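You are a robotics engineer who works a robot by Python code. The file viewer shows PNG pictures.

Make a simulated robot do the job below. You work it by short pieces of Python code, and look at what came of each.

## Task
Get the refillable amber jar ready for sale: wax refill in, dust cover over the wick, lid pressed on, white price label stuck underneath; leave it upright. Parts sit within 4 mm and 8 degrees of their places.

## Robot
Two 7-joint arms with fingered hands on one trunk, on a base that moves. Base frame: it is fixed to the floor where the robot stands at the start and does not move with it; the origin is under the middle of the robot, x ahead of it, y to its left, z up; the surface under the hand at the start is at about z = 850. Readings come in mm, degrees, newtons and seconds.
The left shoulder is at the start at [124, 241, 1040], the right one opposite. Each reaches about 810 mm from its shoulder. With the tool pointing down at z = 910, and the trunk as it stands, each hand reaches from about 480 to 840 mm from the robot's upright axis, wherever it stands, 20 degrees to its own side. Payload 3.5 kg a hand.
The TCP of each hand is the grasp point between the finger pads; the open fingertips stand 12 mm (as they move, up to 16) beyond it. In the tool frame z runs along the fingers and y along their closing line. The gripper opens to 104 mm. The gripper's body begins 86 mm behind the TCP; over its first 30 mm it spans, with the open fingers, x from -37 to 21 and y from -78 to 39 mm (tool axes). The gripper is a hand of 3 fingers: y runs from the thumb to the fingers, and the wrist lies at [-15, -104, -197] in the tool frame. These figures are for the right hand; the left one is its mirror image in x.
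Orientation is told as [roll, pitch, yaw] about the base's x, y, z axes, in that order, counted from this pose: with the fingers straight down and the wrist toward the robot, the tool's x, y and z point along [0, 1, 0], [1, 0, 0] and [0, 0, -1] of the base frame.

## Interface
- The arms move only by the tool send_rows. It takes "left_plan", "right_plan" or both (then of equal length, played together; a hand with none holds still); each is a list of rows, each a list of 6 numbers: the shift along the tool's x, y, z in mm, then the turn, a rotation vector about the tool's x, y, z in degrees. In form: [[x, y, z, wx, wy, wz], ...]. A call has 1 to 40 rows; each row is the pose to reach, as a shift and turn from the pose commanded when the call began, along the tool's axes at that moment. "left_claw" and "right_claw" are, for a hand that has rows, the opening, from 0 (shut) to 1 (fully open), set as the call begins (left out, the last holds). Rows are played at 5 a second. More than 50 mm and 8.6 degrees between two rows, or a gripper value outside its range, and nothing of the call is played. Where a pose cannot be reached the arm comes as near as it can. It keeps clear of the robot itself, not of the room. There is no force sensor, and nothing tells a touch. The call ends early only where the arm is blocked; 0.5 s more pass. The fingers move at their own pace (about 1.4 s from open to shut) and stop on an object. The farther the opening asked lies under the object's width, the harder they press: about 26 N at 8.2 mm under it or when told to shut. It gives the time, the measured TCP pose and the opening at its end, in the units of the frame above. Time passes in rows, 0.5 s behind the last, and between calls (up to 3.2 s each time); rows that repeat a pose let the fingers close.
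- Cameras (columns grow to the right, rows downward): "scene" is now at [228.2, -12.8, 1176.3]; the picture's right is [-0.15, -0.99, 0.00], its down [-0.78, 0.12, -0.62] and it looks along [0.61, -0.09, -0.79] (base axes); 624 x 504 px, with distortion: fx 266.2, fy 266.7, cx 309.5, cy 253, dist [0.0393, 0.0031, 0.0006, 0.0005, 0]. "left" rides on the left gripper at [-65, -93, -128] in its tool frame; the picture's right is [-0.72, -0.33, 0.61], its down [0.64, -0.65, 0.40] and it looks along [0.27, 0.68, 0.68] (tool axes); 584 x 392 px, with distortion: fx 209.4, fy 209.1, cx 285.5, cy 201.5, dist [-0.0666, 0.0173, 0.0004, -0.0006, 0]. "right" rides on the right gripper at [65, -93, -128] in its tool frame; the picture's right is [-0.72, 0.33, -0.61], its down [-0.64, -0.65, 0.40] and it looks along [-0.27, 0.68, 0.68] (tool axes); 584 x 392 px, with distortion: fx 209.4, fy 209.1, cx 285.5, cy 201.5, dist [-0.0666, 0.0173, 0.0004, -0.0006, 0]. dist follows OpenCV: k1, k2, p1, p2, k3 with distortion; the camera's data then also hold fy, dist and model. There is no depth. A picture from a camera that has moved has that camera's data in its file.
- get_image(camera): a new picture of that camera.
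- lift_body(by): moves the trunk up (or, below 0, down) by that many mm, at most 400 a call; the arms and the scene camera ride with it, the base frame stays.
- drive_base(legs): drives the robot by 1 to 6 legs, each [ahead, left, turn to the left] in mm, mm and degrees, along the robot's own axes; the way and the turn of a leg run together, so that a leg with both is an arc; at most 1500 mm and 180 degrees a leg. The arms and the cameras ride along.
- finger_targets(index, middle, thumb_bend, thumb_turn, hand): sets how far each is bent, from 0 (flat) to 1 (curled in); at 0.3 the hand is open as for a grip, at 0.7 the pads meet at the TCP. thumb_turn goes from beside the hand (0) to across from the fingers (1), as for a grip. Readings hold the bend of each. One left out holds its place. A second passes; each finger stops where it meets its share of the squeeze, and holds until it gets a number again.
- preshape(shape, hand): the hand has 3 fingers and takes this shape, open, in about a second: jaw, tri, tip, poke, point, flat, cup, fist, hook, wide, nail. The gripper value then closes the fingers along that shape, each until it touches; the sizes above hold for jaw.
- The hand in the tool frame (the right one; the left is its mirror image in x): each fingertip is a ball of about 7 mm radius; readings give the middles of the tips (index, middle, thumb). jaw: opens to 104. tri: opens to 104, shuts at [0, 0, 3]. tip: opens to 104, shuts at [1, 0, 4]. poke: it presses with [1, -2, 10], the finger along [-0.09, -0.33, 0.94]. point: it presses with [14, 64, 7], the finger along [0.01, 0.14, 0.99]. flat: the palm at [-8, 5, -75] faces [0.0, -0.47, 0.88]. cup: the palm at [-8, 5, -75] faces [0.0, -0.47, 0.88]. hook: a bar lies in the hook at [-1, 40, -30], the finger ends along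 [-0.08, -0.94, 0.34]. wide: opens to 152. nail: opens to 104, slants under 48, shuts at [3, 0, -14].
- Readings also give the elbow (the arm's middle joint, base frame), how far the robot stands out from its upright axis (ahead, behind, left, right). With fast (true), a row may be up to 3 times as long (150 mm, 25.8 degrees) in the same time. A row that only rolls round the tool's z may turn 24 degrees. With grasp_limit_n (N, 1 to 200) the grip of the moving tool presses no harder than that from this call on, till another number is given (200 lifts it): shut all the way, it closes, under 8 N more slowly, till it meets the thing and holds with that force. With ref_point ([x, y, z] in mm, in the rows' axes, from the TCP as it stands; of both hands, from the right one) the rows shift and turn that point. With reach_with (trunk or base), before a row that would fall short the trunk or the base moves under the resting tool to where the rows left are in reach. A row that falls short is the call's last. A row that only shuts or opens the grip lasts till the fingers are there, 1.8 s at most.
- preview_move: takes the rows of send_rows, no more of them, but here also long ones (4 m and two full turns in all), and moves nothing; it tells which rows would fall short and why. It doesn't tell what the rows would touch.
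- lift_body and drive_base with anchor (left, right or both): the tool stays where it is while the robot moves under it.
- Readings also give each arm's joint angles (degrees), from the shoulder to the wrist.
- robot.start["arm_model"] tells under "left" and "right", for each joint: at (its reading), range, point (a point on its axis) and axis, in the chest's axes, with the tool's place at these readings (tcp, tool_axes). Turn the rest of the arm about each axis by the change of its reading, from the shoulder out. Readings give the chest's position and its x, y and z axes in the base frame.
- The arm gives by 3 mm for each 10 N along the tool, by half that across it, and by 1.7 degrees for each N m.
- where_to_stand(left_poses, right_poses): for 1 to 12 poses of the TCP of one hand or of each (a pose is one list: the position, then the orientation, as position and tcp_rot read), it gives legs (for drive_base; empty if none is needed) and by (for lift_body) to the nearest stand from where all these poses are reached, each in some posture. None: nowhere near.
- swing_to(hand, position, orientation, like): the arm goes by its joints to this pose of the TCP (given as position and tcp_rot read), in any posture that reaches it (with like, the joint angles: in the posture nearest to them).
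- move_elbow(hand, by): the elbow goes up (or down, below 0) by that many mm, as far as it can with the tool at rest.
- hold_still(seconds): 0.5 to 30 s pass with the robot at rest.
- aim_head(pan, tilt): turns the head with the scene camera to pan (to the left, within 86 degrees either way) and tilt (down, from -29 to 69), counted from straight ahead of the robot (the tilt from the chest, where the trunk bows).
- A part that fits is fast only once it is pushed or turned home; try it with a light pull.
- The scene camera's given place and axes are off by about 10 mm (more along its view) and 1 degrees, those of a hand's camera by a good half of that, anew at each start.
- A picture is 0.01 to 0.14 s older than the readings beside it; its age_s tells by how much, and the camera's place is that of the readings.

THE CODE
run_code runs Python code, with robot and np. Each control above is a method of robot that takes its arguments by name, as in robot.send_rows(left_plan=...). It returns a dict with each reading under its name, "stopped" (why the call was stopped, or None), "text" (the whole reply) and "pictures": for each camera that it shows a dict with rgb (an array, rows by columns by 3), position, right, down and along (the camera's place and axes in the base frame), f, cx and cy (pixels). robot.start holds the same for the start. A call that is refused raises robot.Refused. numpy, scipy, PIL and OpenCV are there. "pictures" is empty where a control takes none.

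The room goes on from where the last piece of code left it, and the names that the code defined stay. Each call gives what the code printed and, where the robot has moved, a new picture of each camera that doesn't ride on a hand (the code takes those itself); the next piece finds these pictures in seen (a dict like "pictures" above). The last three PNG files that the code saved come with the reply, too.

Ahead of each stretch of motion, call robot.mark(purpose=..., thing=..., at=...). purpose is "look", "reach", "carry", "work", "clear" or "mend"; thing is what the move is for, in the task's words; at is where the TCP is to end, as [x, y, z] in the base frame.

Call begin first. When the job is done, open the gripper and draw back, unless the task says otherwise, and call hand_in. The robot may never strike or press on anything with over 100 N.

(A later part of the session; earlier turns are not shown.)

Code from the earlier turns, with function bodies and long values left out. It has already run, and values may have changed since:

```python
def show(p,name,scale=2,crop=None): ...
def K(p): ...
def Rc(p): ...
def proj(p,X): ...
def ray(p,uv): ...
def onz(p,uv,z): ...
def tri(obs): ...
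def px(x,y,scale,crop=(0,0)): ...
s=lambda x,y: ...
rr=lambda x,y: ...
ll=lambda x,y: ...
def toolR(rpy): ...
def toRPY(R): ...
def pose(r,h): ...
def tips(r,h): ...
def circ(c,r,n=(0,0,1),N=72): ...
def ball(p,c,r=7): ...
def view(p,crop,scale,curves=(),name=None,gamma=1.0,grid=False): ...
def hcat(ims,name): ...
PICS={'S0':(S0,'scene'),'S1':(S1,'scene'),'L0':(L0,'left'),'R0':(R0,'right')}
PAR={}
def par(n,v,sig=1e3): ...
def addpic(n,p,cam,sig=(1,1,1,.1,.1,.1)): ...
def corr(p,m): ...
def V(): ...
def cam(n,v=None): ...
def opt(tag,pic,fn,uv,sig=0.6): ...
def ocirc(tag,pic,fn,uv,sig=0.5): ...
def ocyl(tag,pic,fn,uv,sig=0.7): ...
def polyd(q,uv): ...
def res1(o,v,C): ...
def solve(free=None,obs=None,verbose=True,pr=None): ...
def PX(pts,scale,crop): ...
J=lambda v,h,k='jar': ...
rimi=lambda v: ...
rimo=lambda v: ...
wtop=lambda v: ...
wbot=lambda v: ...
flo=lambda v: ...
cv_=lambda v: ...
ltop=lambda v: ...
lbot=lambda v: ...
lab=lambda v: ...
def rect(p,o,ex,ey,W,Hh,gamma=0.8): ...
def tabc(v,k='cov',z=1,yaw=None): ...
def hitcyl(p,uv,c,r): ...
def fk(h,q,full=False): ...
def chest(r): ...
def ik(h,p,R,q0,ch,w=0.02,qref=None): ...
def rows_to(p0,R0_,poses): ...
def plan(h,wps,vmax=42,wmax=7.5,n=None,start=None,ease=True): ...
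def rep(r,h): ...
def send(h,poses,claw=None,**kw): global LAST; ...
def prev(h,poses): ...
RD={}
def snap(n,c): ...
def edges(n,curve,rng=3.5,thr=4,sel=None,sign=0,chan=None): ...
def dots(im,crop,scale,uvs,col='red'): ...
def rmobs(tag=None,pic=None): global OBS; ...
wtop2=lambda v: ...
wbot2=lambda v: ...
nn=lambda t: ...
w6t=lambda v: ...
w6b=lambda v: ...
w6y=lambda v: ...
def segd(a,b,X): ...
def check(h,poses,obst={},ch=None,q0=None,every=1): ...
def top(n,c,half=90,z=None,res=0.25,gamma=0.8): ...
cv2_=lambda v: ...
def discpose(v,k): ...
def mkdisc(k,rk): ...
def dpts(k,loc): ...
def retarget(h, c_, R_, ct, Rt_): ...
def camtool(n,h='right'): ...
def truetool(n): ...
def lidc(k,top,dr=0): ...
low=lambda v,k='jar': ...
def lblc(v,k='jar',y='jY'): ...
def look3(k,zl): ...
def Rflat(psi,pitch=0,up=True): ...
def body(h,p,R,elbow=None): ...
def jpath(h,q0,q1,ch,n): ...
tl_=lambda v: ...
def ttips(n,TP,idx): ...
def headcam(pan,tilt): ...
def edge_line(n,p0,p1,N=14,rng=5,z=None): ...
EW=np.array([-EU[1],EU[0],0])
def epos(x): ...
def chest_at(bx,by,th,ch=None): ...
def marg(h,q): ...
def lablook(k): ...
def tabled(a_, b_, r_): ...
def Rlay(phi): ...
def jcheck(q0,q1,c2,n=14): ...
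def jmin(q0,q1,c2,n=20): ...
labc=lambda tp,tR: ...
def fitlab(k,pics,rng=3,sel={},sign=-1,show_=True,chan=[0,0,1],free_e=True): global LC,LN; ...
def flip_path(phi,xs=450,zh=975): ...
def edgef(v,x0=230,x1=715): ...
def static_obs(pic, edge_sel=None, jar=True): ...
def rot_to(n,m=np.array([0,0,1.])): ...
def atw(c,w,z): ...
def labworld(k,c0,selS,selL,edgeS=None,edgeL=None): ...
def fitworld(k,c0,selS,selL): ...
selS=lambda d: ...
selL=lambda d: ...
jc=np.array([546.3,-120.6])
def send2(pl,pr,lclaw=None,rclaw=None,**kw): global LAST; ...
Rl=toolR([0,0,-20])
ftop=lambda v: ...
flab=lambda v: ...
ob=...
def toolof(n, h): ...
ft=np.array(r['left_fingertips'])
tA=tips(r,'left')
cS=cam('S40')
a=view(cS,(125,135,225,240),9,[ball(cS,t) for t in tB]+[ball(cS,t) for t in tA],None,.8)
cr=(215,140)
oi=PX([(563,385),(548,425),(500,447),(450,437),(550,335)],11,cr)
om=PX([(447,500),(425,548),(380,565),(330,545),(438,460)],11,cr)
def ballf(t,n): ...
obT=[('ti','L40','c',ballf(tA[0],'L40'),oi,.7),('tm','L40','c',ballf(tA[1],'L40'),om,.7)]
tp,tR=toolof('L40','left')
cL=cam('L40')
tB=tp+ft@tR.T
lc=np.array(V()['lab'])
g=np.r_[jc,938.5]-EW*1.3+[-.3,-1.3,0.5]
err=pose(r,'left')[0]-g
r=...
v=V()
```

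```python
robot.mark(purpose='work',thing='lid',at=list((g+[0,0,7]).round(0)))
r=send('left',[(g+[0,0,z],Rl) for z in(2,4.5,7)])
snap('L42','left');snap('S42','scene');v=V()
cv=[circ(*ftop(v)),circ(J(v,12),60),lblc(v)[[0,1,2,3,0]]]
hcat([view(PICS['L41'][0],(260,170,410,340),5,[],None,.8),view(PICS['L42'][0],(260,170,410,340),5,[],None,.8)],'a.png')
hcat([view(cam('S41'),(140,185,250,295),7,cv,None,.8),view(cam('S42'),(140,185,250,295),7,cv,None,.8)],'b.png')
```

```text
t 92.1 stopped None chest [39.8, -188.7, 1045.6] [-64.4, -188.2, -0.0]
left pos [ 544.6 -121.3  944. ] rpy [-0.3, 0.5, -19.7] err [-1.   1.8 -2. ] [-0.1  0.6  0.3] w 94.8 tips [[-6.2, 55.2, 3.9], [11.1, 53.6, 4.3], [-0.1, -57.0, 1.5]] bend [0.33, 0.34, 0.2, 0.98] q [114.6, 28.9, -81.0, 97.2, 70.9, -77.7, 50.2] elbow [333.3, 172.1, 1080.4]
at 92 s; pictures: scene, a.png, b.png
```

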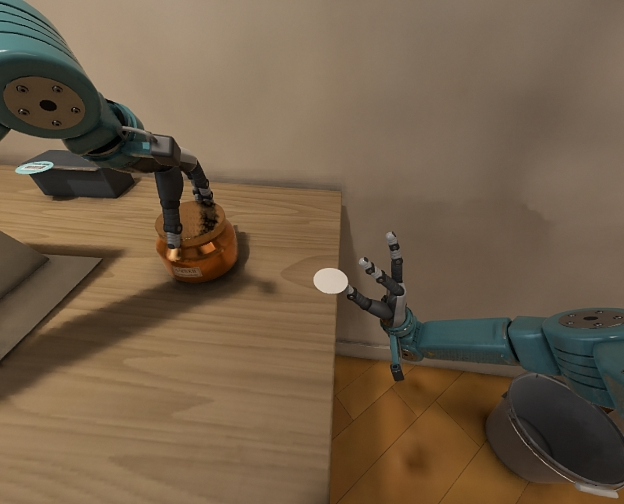

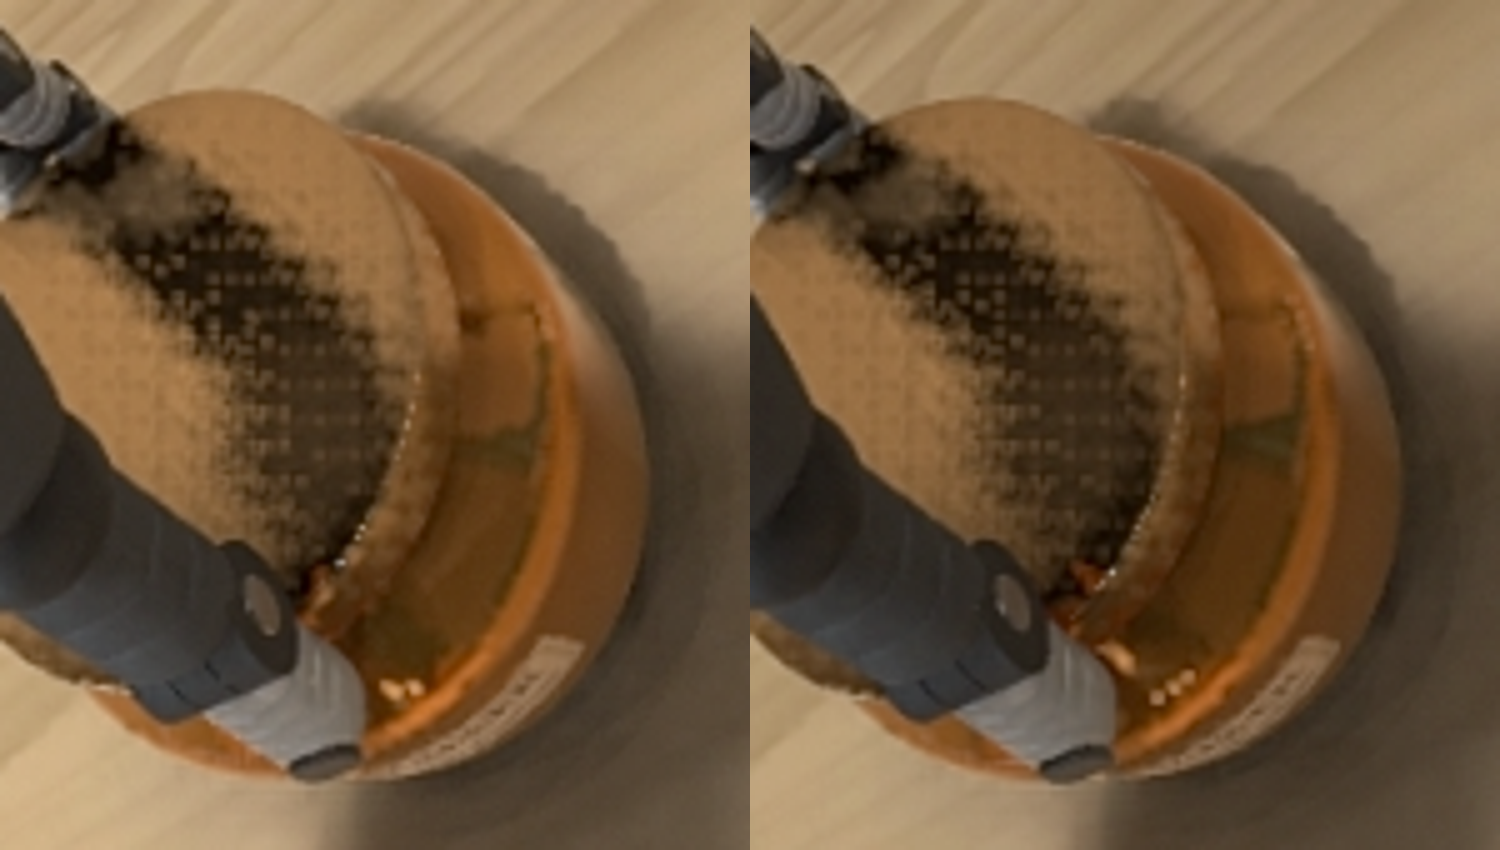

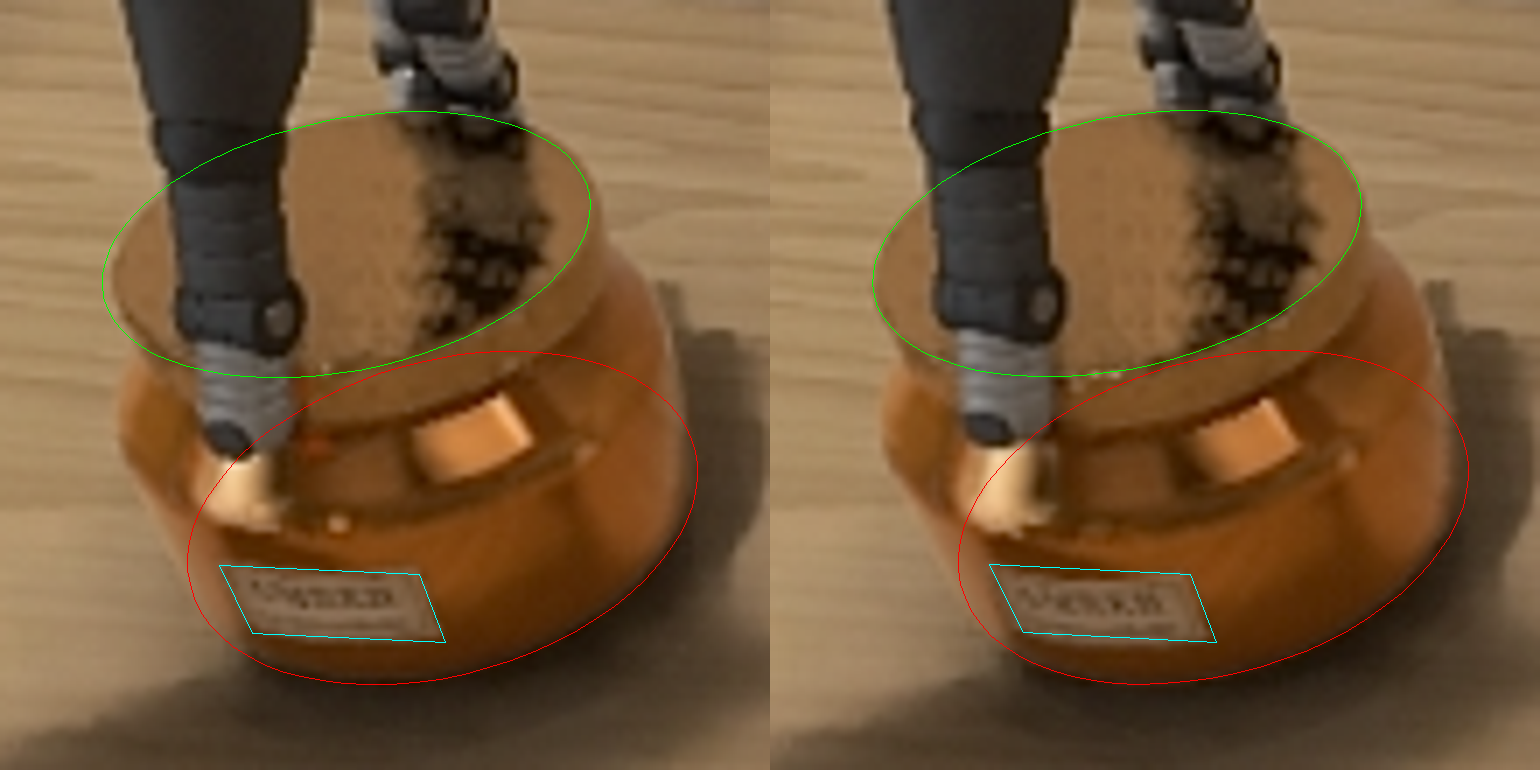

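```python
def tri(obs):
    A=np.zeros((3,3));b=np.zeros(3)
    for n,uv in obs:
        p=cam(n);d=ray(p,np.array([uv],float))[0];d=d/np.linalg.norm(d);M=np.eye(3)-np.outer(d,d);A+=M;b+=M@p['position']
    return np.linalg.solve(A,b)
def onplane(n,uv,p0,nn):
    p=cam(n);d=ray(p,np.array([uv],float))[0];return p['position']+d*((p0-p['position'])@nn)/(d@nn)
for k,uL,uS in(('40',(311,317.5),(156.9,207.8)),('41',(312.4,291),(180,230))):
    tp,tR=pose(RD['L'+k],'left');X=tri([('L'+k,uL),('S'+k,uS)]);print(k,'hub',(tR.T@(X-tp)).round(1),RD['L'+k]['left_fingertips'][2])
# inner silhouette of the thumb in the left camera, put on the plane x=-4
tp,tR=pose(RD['L40'],'left')
for uv in PX([(440,405),(490,445),(520,500),(530,545),(550,568),(590,595),(625,607)],2,(0,0)):
    print('40',(tR.T@(onplane('L40',uv,tp,tR[:,0])-tp)).round(1))
tp,tR=pose(RD['L41'],'left')
for uv in PX([(100,358),(190,420),(240,500),(256,532),(290,572),(360,625),(420,680)],3.5,(200,100)):
    print('41',(tR.T@(onplane('L41',uv,tp,tR[:,0])-tp)).round(1))
view(PICS['L41'][0],(150,130,400,380),4,[],'a.png',.6);
```

```text
40 hub [ -8.3 -66.9 -29.1] [0.1, -84.3, -15.3]
41 hub [-14.1 -56.  -23.6] [0.0, -56.2, 2.6]
40 [  0.    8.1 -69.8]
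40 [  0.   -0.8 -50.7]
40 [ -0.  -21.4 -43.5]
40 [ -0.  -37.9 -45.1]
40 [ -0.  -44.2 -39.2]
40 [ -0. -51. -24.]
40 [  0.  -53.5  -6.4]
41 [  0.   11.  -60.8]
41 [  0.    4.8 -38.5]
41 [  0.  -13.7 -30.4]
41 [ -0.  -21.1 -28.7]
41 [  0.  -28.7 -22.1]
41 [  0.  -37.1  -3.9]
41 [  0.  -47.6  11.2]
at 92 s; pictures: a.png
```

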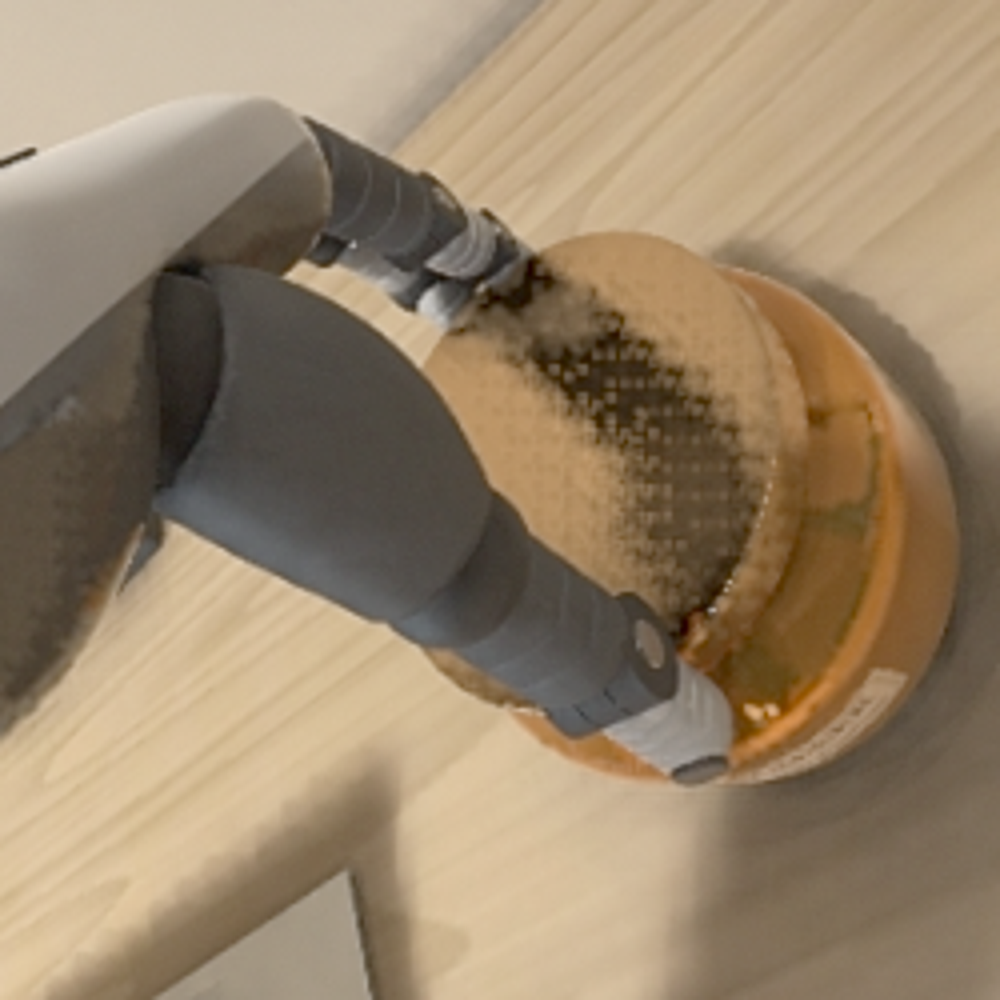

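```python
def tl(k,uL,uS):
    tp,tR=pose(RD['L'+k],'left');X=tri([('L'+k,uL),('S'+k,uS)]);return (tR.T@(X-tp)).round(1),(proj(cam('L'+k),X)[0]-uL).round(1)
L=lambda p:PX([p],4,(150,130))[0];S=lambda p:PX([p],6,(120,140))[0]
for nm,a_,b_ in[('IP',(605,675),(325,545)),('MCP',(465,570),(308,405)),('base',(190,380),(300,190)),('fPIP',(447,203),(530,270)),('fDIP',(507,240),(553,335)),('fMCP',(300,160),(455,150))]:
    print('41',nm,tl('41',L(a_),S(b_)))
L=lambda p:PX([p],2,(0,0))[0];S=lambda p:PX([p],9,(125,135))[0]
for nm,a_,b_ in[('IP',(600,660),(225,650)),('MCP',(515,578),(210,385)),('base',(400,450),(245,50)),('fPIP',(482,312),(705,105)),('fDIP',(508,327),(755,200))]:
    print('40',nm,tl('40',L(a_),S(b_)))
print(RD['L40']['left_fingertips'],RD['L41']['left_fingertips'])
```

```text
41 IP (array([ -4.2, -54.9, -21.3]), array([ 1.4, -1.6]))
41 MCP (array([ -8.2, -46.3, -52.7]), array([ 0.8, -0.7]))
41 base (array([ -38.9,  -66.2, -112.4]), array([0.4, 0.1]))
41 fPIP (array([-17.9,  39.5, -37. ]), array([-0.8, -3.5]))
41 fDIP (array([-19. ,  39.2, -18.5]), array([-0.2, -3.4]))
41 fMCP (array([ -1.7,  52.4, -61.7]), array([-2.6, -2.7]))
40 IP (array([ -1.6, -69.7, -31.9]), array([ 0.9, -1.1]))
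40 MCP (array([ -3.8, -52.7, -60.2]), array([-1.2,  1.1]))
40 base (array([-14. , -35.8, -96.1]), array([-1.3,  0.8]))
40 fPIP (array([-13.3,  72.7, -49. ]), array([-0.2, -0.5]))
40 fDIP (array([-11.5,  84.1, -27.7]), array([-0.2, -0.8]))
[[-5.8, 81.9, -14.5], [10.9, 83.5, -13.4], [0.1, -84.3, -15.3]] [[-6.3, 56.9, 3.4], [11.3, 55.5, 4.1], [0.0, -56.2, 2.6]]
at 92 s; pictures: none, as the robot has not moved
```

```python
def jarf(k,h,R):
    def f(v):
        c,Rr=discpose(v,k);return c+Rr[:,2]*h,R,Rr[:,2]
    return f
def jlbl(k):
    def f(v):
        c,Rr=discpose(v,k);hh,z1,z0=v['lbl']
        return np.array([c+Rr@np.array([60.3*np.cos(np.radians(180+s_*hh)),60.3*np.sin(np.radians(180+s_*hh)),z]) for s_,z in((-1,z1),(1,z1),(1,z0),(-1,z0))])
    return f
def jarcurves(k):
    v=V();return [circ(*jarf(k,92.7,49.94)(v)),circ(*jarf(k,78.3,49.94)(v)),circ(*jarf(k,57,60)(v)),circ(*jarf(k,12,59.7)(v)),jlbl(k)(v)[[0,1,2,3,0]]]
cr=(260,170)
man={'41':dict(top=[(130,112),(180,93),(225,90),(280,100),(335,130),(385,195),(412,280),(417,380),(405,435),(385,490),(342,562)],bot=[(458,330),(460,400),(445,475),(415,545)],lowb=[(625,385),(645,450),(650,510),(640,570),(615,630),(560,695),(480,755),(400,780)]),
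     '42':dict(top=[(135,120),(185,100),(230,97),(285,107),(342,138),(395,198),(425,285),(432,382),(422,440),(400,505),(362,575)],bot=[(470,335),(472,405),(457,480),(428,548)],lowb=[(632,385),(650,450),(654,510),(644,570),(618,630),(563,695),(483,755),(403,780)])}
for k in('41','42'):
    par('j'+k,[546.3,-120.6,850.4,0,0,-17.3]);PAR['j'+k][2]=np.array([5,5,5,3,3,3.]);v=V()
    PAR['e_S'+k][0]=PAR['e_S40'][0].copy();PAR['e_S'+k][1]=PAR['e_S40'][0].copy();PAR['e_S'+k][2]=np.array([.7,.7,.7,.05,.05,.05])
    ob=[('top','L'+k,'c',jarf('j'+k,92.7,49.94),PX(man[k]['top'],5,cr),.6),('bot','L'+k,'c',jarf('j'+k,78.3,49.94),PX(man[k]['bot'],5,cr),1.),('low','L'+k,'c',jarf('j'+k,12,59.7),PX(man[k]['lowb'],5,cr),.7)]
    c=proj(cam('S'+k),J(v,92))[0]
    e=edges('S'+k,circ(*ftop(v),N=48),2.5,3,lambda q:(q[1]<c[1]-2 and not(162<q[0]<186) and not(192<q[0]<217)) ,1,[0,0,1])
    ob.append(('stop','S'+k,'c',jarf('j'+k,92.7,49.94),e,.5))
    u=proj(cam('S'+k),np.r_[lc,851])[0]
    ob.append(('lab','S'+k,'c',flab,edges('S'+k,circ(*flab(v),N=48),2,6,lambda q:not(q[0]>u[0]+12 and abs(q[1]-u[1])<12),-1,[0,0,1]),.4))
    solve(free=['j'+k,'e_L'+k,'e_S'+k],obs=ob);v=V()
    tp,tR=toolof('L'+k,'left');c,Rr=discpose(v,'j'+k);print(k,'lid top in tool',(tR.T@(c+Rr[:,2]*93.4-tp)).round(1),RD['L'+k]['left_fingertips'])
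hcat([view(cam('L'+k),(260,170,410,340),5,jarcurves('j'+k),None,.8) for k in('41','42')],'a.png')
hcat([view(cam('S'+k),(140,185,250,295),7,jarcurves('j'+k),None,.8) for k in('41','42')],'b.png')
```

```text
e_L41 [ 0.31 -1.21  0.14  0.04  0.01 -0.01] +- [0.7 0.5 1.  0.1 0.1 0.1]
e_S41 [-0.38  0.21  0.68 -0.03 -0.2  -0.06] +- [0.4 0.4 0.7 0.  0.  0. ]
j41 [ 5.4446e+02 -1.1904e+02  8.5158e+02  1.1300e+00  5.0000e-01 -1.7300e+01] +- [1.  0.7 0.7 0.4 0.3 3. ]
big res: []
41 lid top in tool [ 1.3 -3.  -4.5] [[-6.3, 56.9, 3.4], [11.3, 55.5, 4.1], [0.0, -56.2, 2.6]]
e_L42 [ 0.48 -0.81  0.26  0.03  0.01 -0.01] +- [0.7 0.5 1.  0.1 0.1 0.1]
e_S42 [-0.45  0.18  0.63 -0.03 -0.2  -0.06] +- [0.4 0.4 0.7 0.  0.  0. ]
j42 [ 5.4372e+02 -1.1823e+02  8.5257e+02  1.0100e+00 -3.2000e-01 -1.7300e+01] +- [1.  0.7 0.8 0.4 0.3 3. ]
big res: []
42 lid top in tool [ 1.8 -2.9 -2.1] [[-6.2, 55.2, 3.9], [11.1, 53.6, 4.3], [-0.1, -57.0, 1.5]]
at 92 s; pictures: a.png, b.png
```

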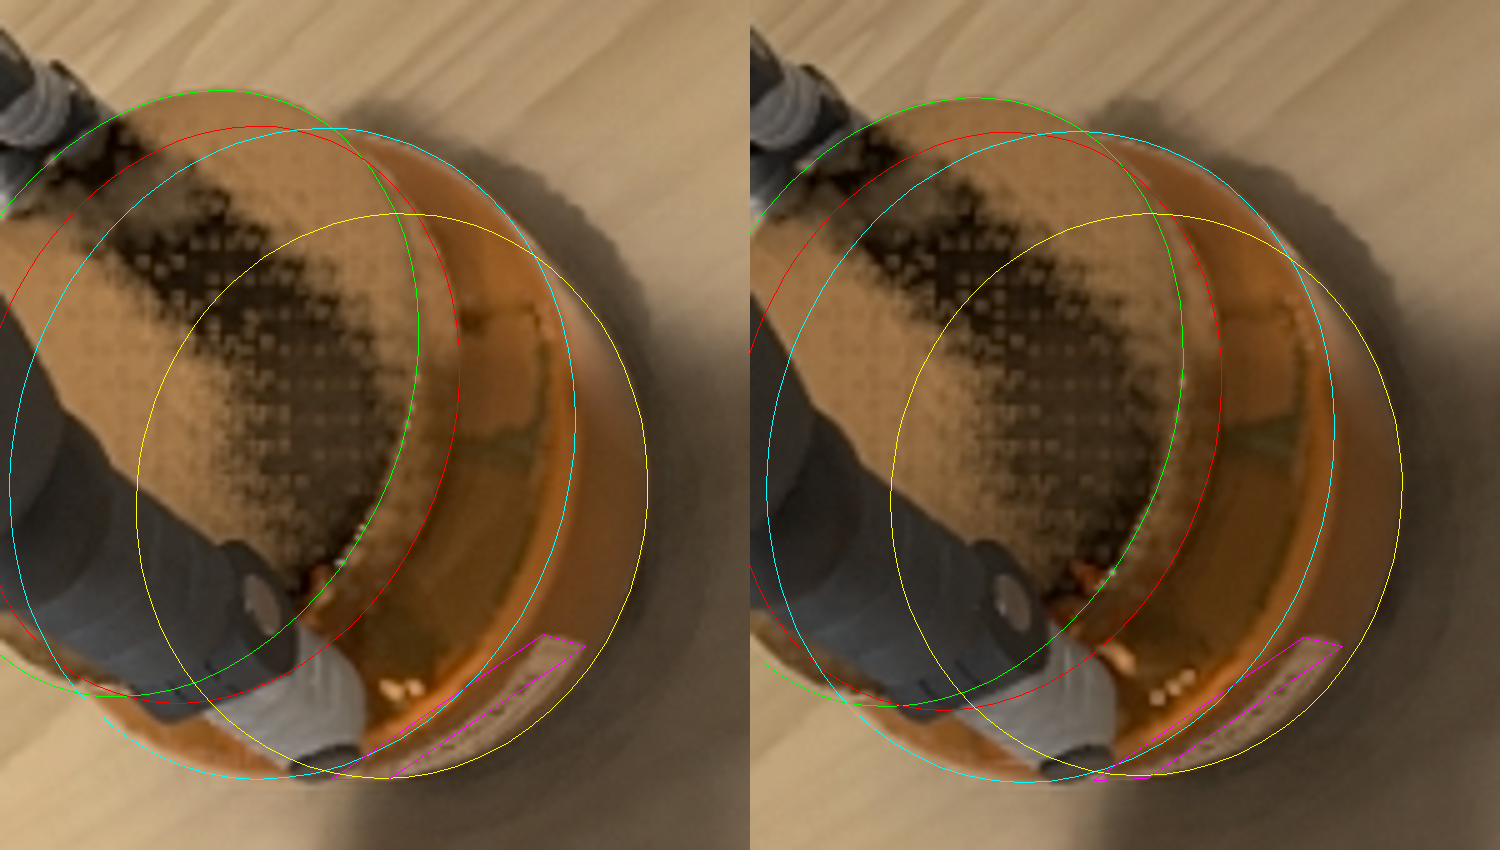

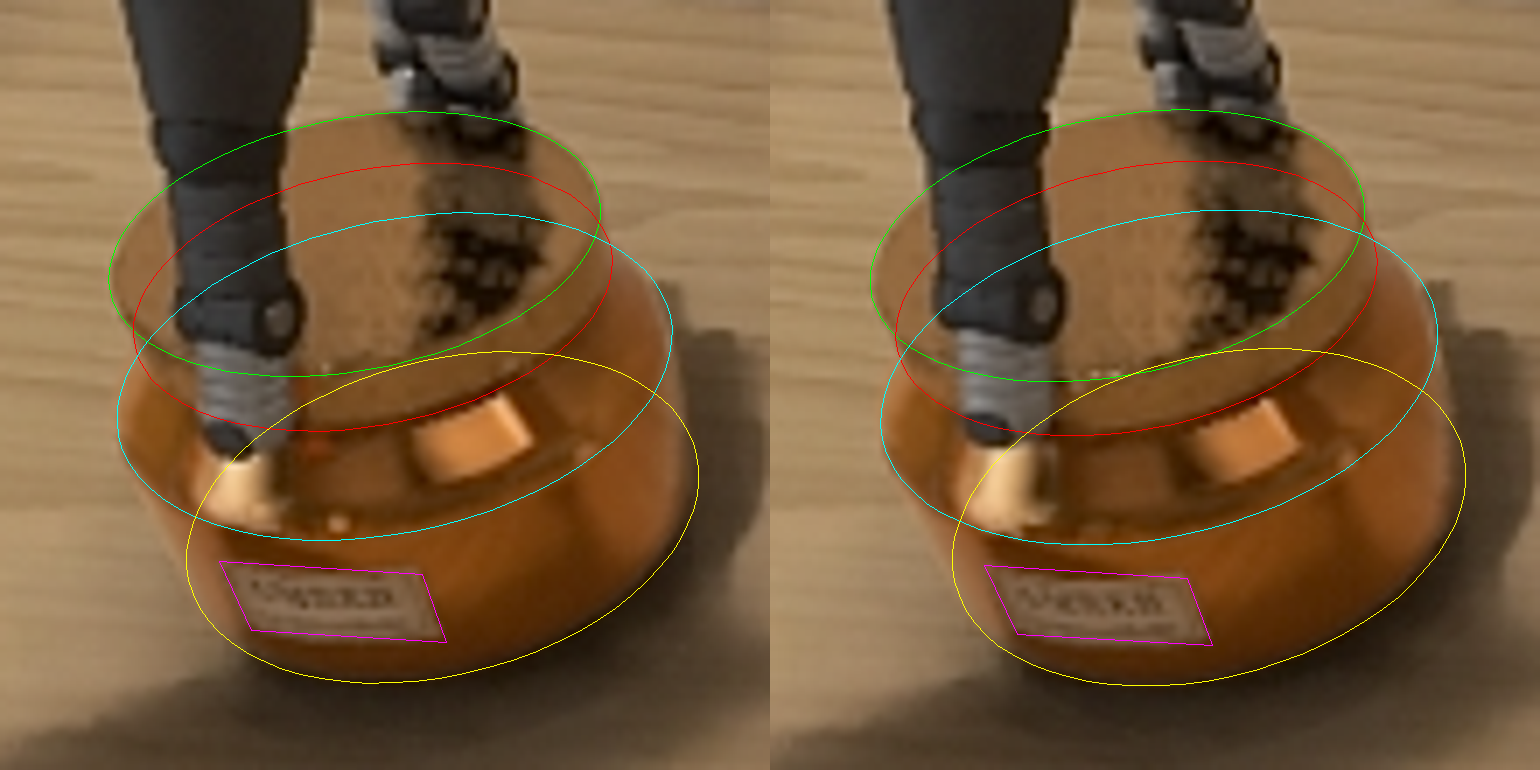

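```python
g2=g+[0,0,-4.2]
robot.mark(purpose='reach',thing='amber jar',at=list(g2.round(0)))
r=send('left',[(g+[0,0,3.5],Rl),(g+[0,0,1],Rl)])
r=send('left',[(g+[0,0,1],Rl),(g+[0,0,-2],Rl),(g2,Rl)],claw=0.72,grasp_limit_n=200)
print(tips(r,'left'))
r=send('left',[(g2,Rl)],claw=0.5)
print(tips(r,'left'))
snap('L43','left');snap('S43','scene');v=V()
par('j43',[546.3,-120.6,850.4,0,0,-17.3]);k='43'
PAR['e_S'+k][0]=PAR['e_S40'][0].copy();PAR['e_S'+k][1]=PAR['e_S40'][0].copy();PAR['e_S'+k][2]=np.array([.7,.7,.7,.05,.05,.05])
hcat([view(cam('L'+k),(250,160,410,340),5,jarcurves('j'+k),None,.8),view(cam('S'+k),(140,185,250,295),8,jarcurves('j'+k),None,.8)],'b.png')
view(cam('L'+k),(250,160,410,340),5,[],'a.png',.8);
```

```text
t 92.8 stopped None chest [39.4, -188.8, 1045.9] [-64.3, -188.2, -0.0]
left pos [ 545.6 -122.4  941.6] rpy [-0.3, 0.4, -19.7] err [0.  0.7 1.6] [-0.1  0.5  0.3] w 96.1 tips [[-6.3, 56.3, 3.9], [10.9, 53.9, 4.7], [-0.1, -57.0, 1.5]] bend [0.32, 0.34, 0.21, 0.98] q [114.3, 28.8, -81.0, 97.1, 70.5, -77.4, 50.2] elbow [332.1, 174.7, 1081.8]
t 94.7 stopped None chest [39.5, -188.8, 1045.7] [-64.3, -188.2, -0.0]
left pos [ 544.2 -122.8  933.3] rpy [-0.2, 0.2, -19.8] err [-1.4  0.3 -1.5] [-0.1  0.3  0.2] w 110.3 tips [[-6.4, 60.7, 2.2], [10.9, 61.8, 2.4], [0.1, -62.2, 0.5]] bend [0.29, 0.29, 0.38, 0.97] q [113.5, 29.2, -81.5, 98.2, 69.4, -76.8, 51.0] elbow [333.5, 175.5, 1073.7]
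[[ 599.13345192 -149.38751727  930.9104843 ]
 [ 606.02745311 -133.48333755  930.64625912]
 [ 485.70921181 -101.63759275  933.01677555]]
t 95.5 stopped None chest [39.2, -188.8, 1045.8] [-64.3, -188.2, -0.0]
left pos [ 545.6 -122.8  935.6] rpy [-0.3, 0.2, -19.8] err [0.  0.3 0.8] [-0.2  0.3  0.2] w 99.4 tips [[-5.1, 58.1, 3.3], [11.7, 56.1, 4.6], [-0.2, -60.8, -0.4]] bend [0.3, 0.33, 0.03, 0.97] q [113.6, 29.2, -81.3, 98.0, 69.6, -76.9, 50.9] elbow [333.2, 172.3, 1073.7]
[[ 598.52069668 -147.29136624  932.12396175]
 [ 602.32280154 -130.8120775   930.74300513]
 [ 488.32907769 -102.39153713  936.21327087]]
at 96 s; pictures: scene, b.png, a.png
```

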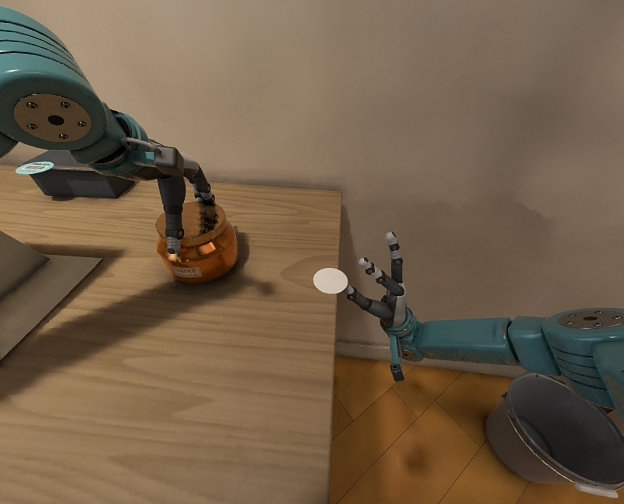

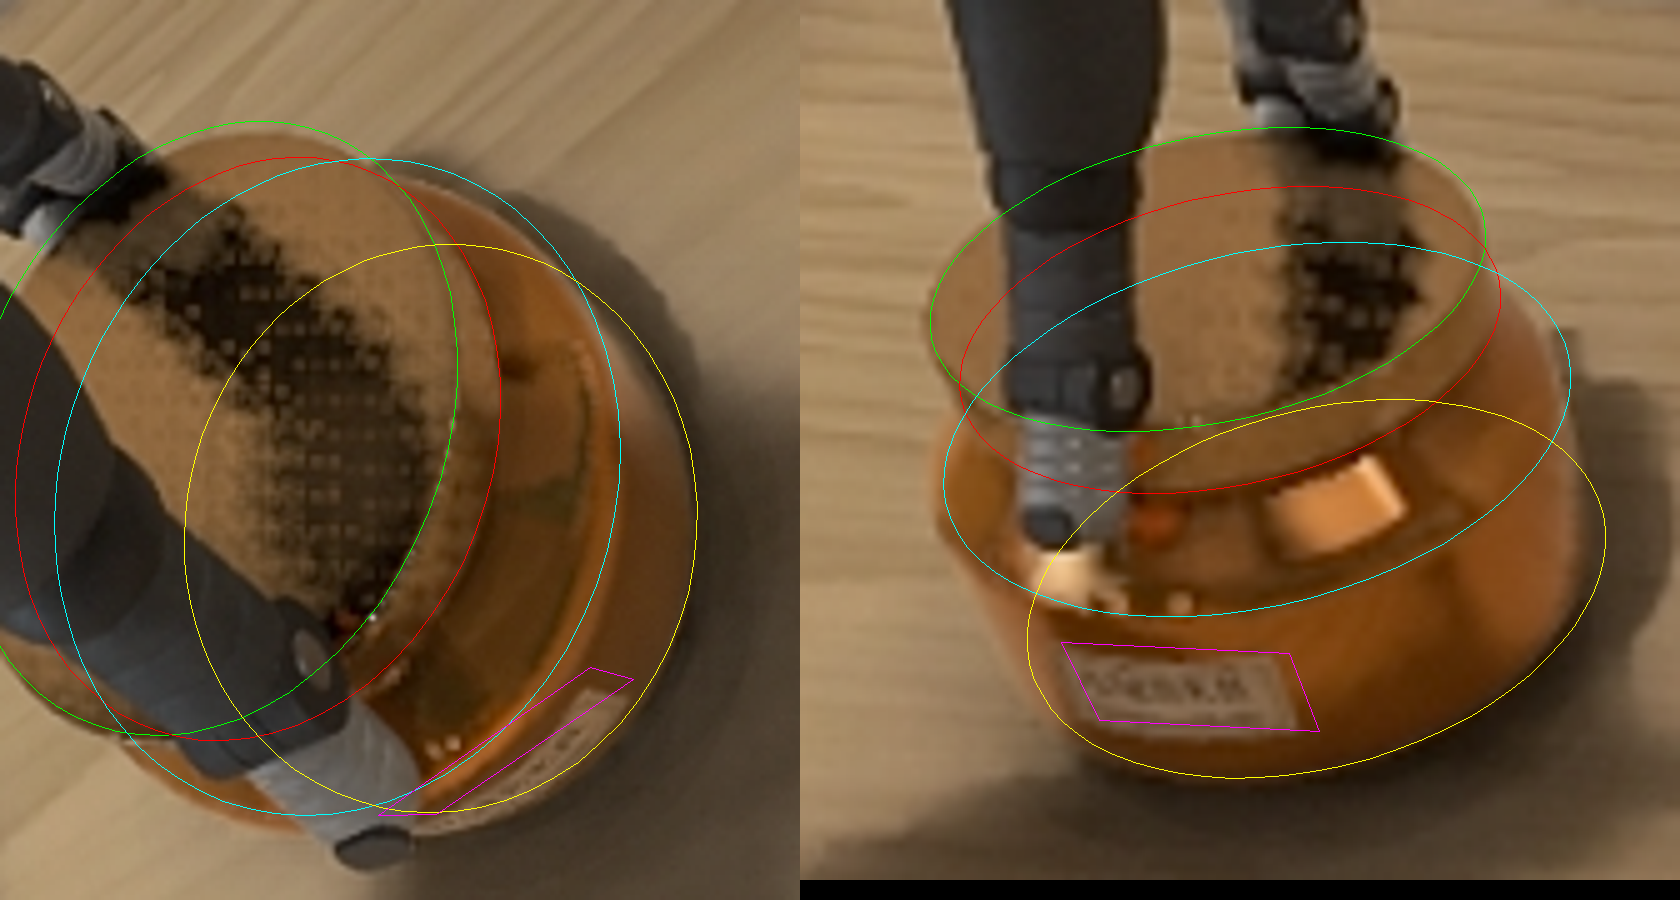

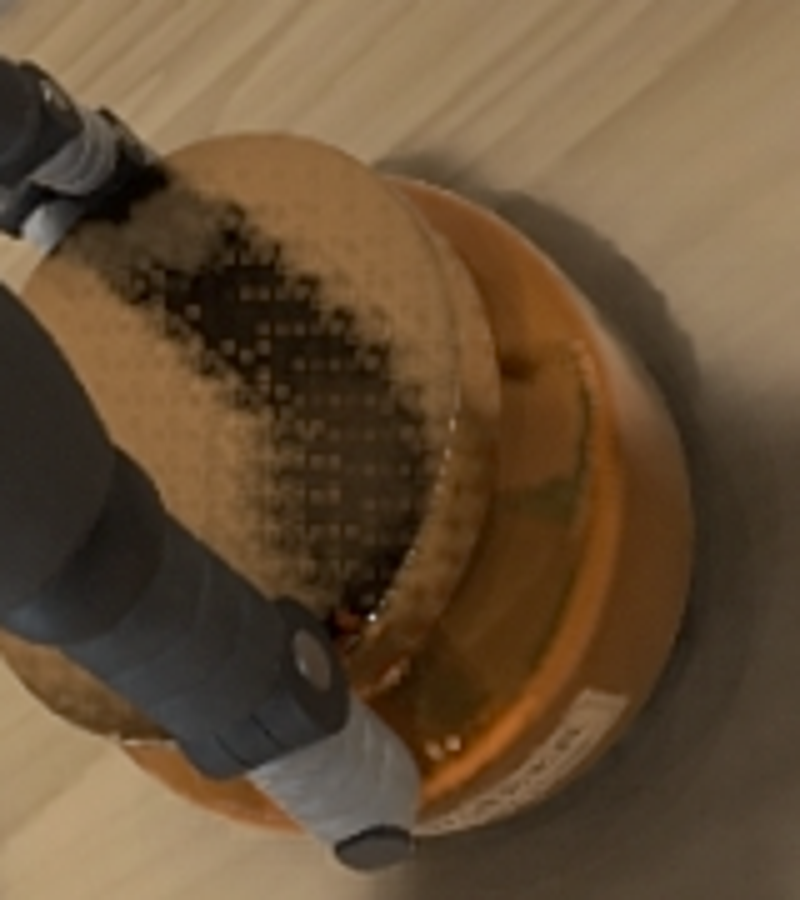

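```python
r=robot.get_image(camera='left');print({k:r[k] for k in r if k.startswith('left') or k=='time_s'})
view(r['pictures']['left'],(250,160,410,340),5,[],'a.png',.8);
```

```text
{}
at 96 s; pictures: a.png
```

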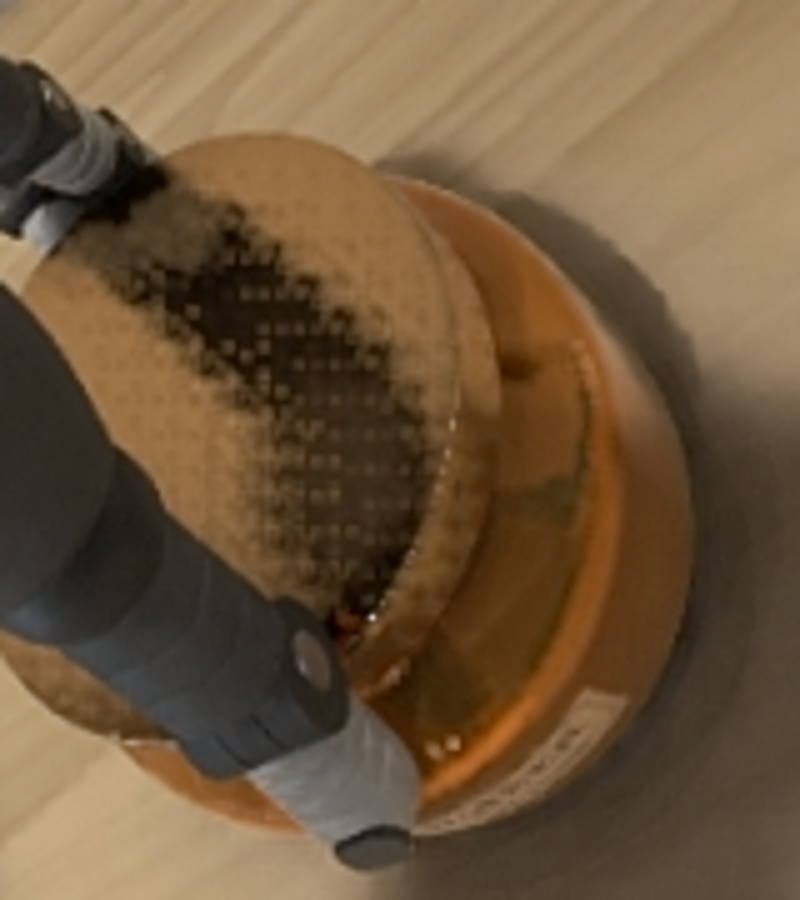

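```python
robot.mark(purpose='carry',thing='amber jar',at=[452,-322,936])
r=send('left',[(g2+[0,0,z],Rl) for z in(2,5,8,11,13.5)])
print(tips(r,'left'))
k='44';snap('L'+k,'left');snap('S'+k,'scene');v=V()
par('j'+k,[544.3,-119.6,859,0,0,-17.3])
PAR['e_S'+k][0]=PAR['e_S40'][0].copy();PAR['e_S'+k][1]=PAR['e_S40'][0].copy();PAR['e_S'+k][2]=np.array([.7,.7,.7,.05,.05,.05])
hcat([view(cam('L'+k),(250,160,410,340),5,jarcurves('j'+k),None,.8),view(cam('S'+k),(140,185,250,295),8,jarcurves('j'+k),None,.8)],'b.png')
hcat([view(cam('L43'),(250,160,410,340),5,[],None,.8),view(cam('L'+k),(250,160,410,340),5,[],None,.8)],'a.png')
```

```text
t 97.0 stopped None chest [39.8, -188.8, 1045.6] [-64.3, -188.2, -0.0]
left pos [ 544.1 -123.   946.1] rpy [-0.2, 0.5, -19.8] err [-1.5  0.1 -2.2] [-0.   0.5  0.2] w 95.3 tips [[-5.8, 53.7, 4.3], [10.6, 54.1, 4.4], [-0.7, -56.5, 3.5]] bend [0.33, 0.34, 0.33, 0.98] q [114.7, 28.7, -80.5, 97.1, 70.9, -78.1, 50.1] elbow [333.1, 170.6, 1080.4]
[[ 592.61848183 -146.64808042  941.35181998]
 [ 598.54867852 -131.35308344  941.19108928]
 [ 490.67229019 -104.52180503  943.09564721]]
at 97 s; pictures: scene, b.png, a.png
```

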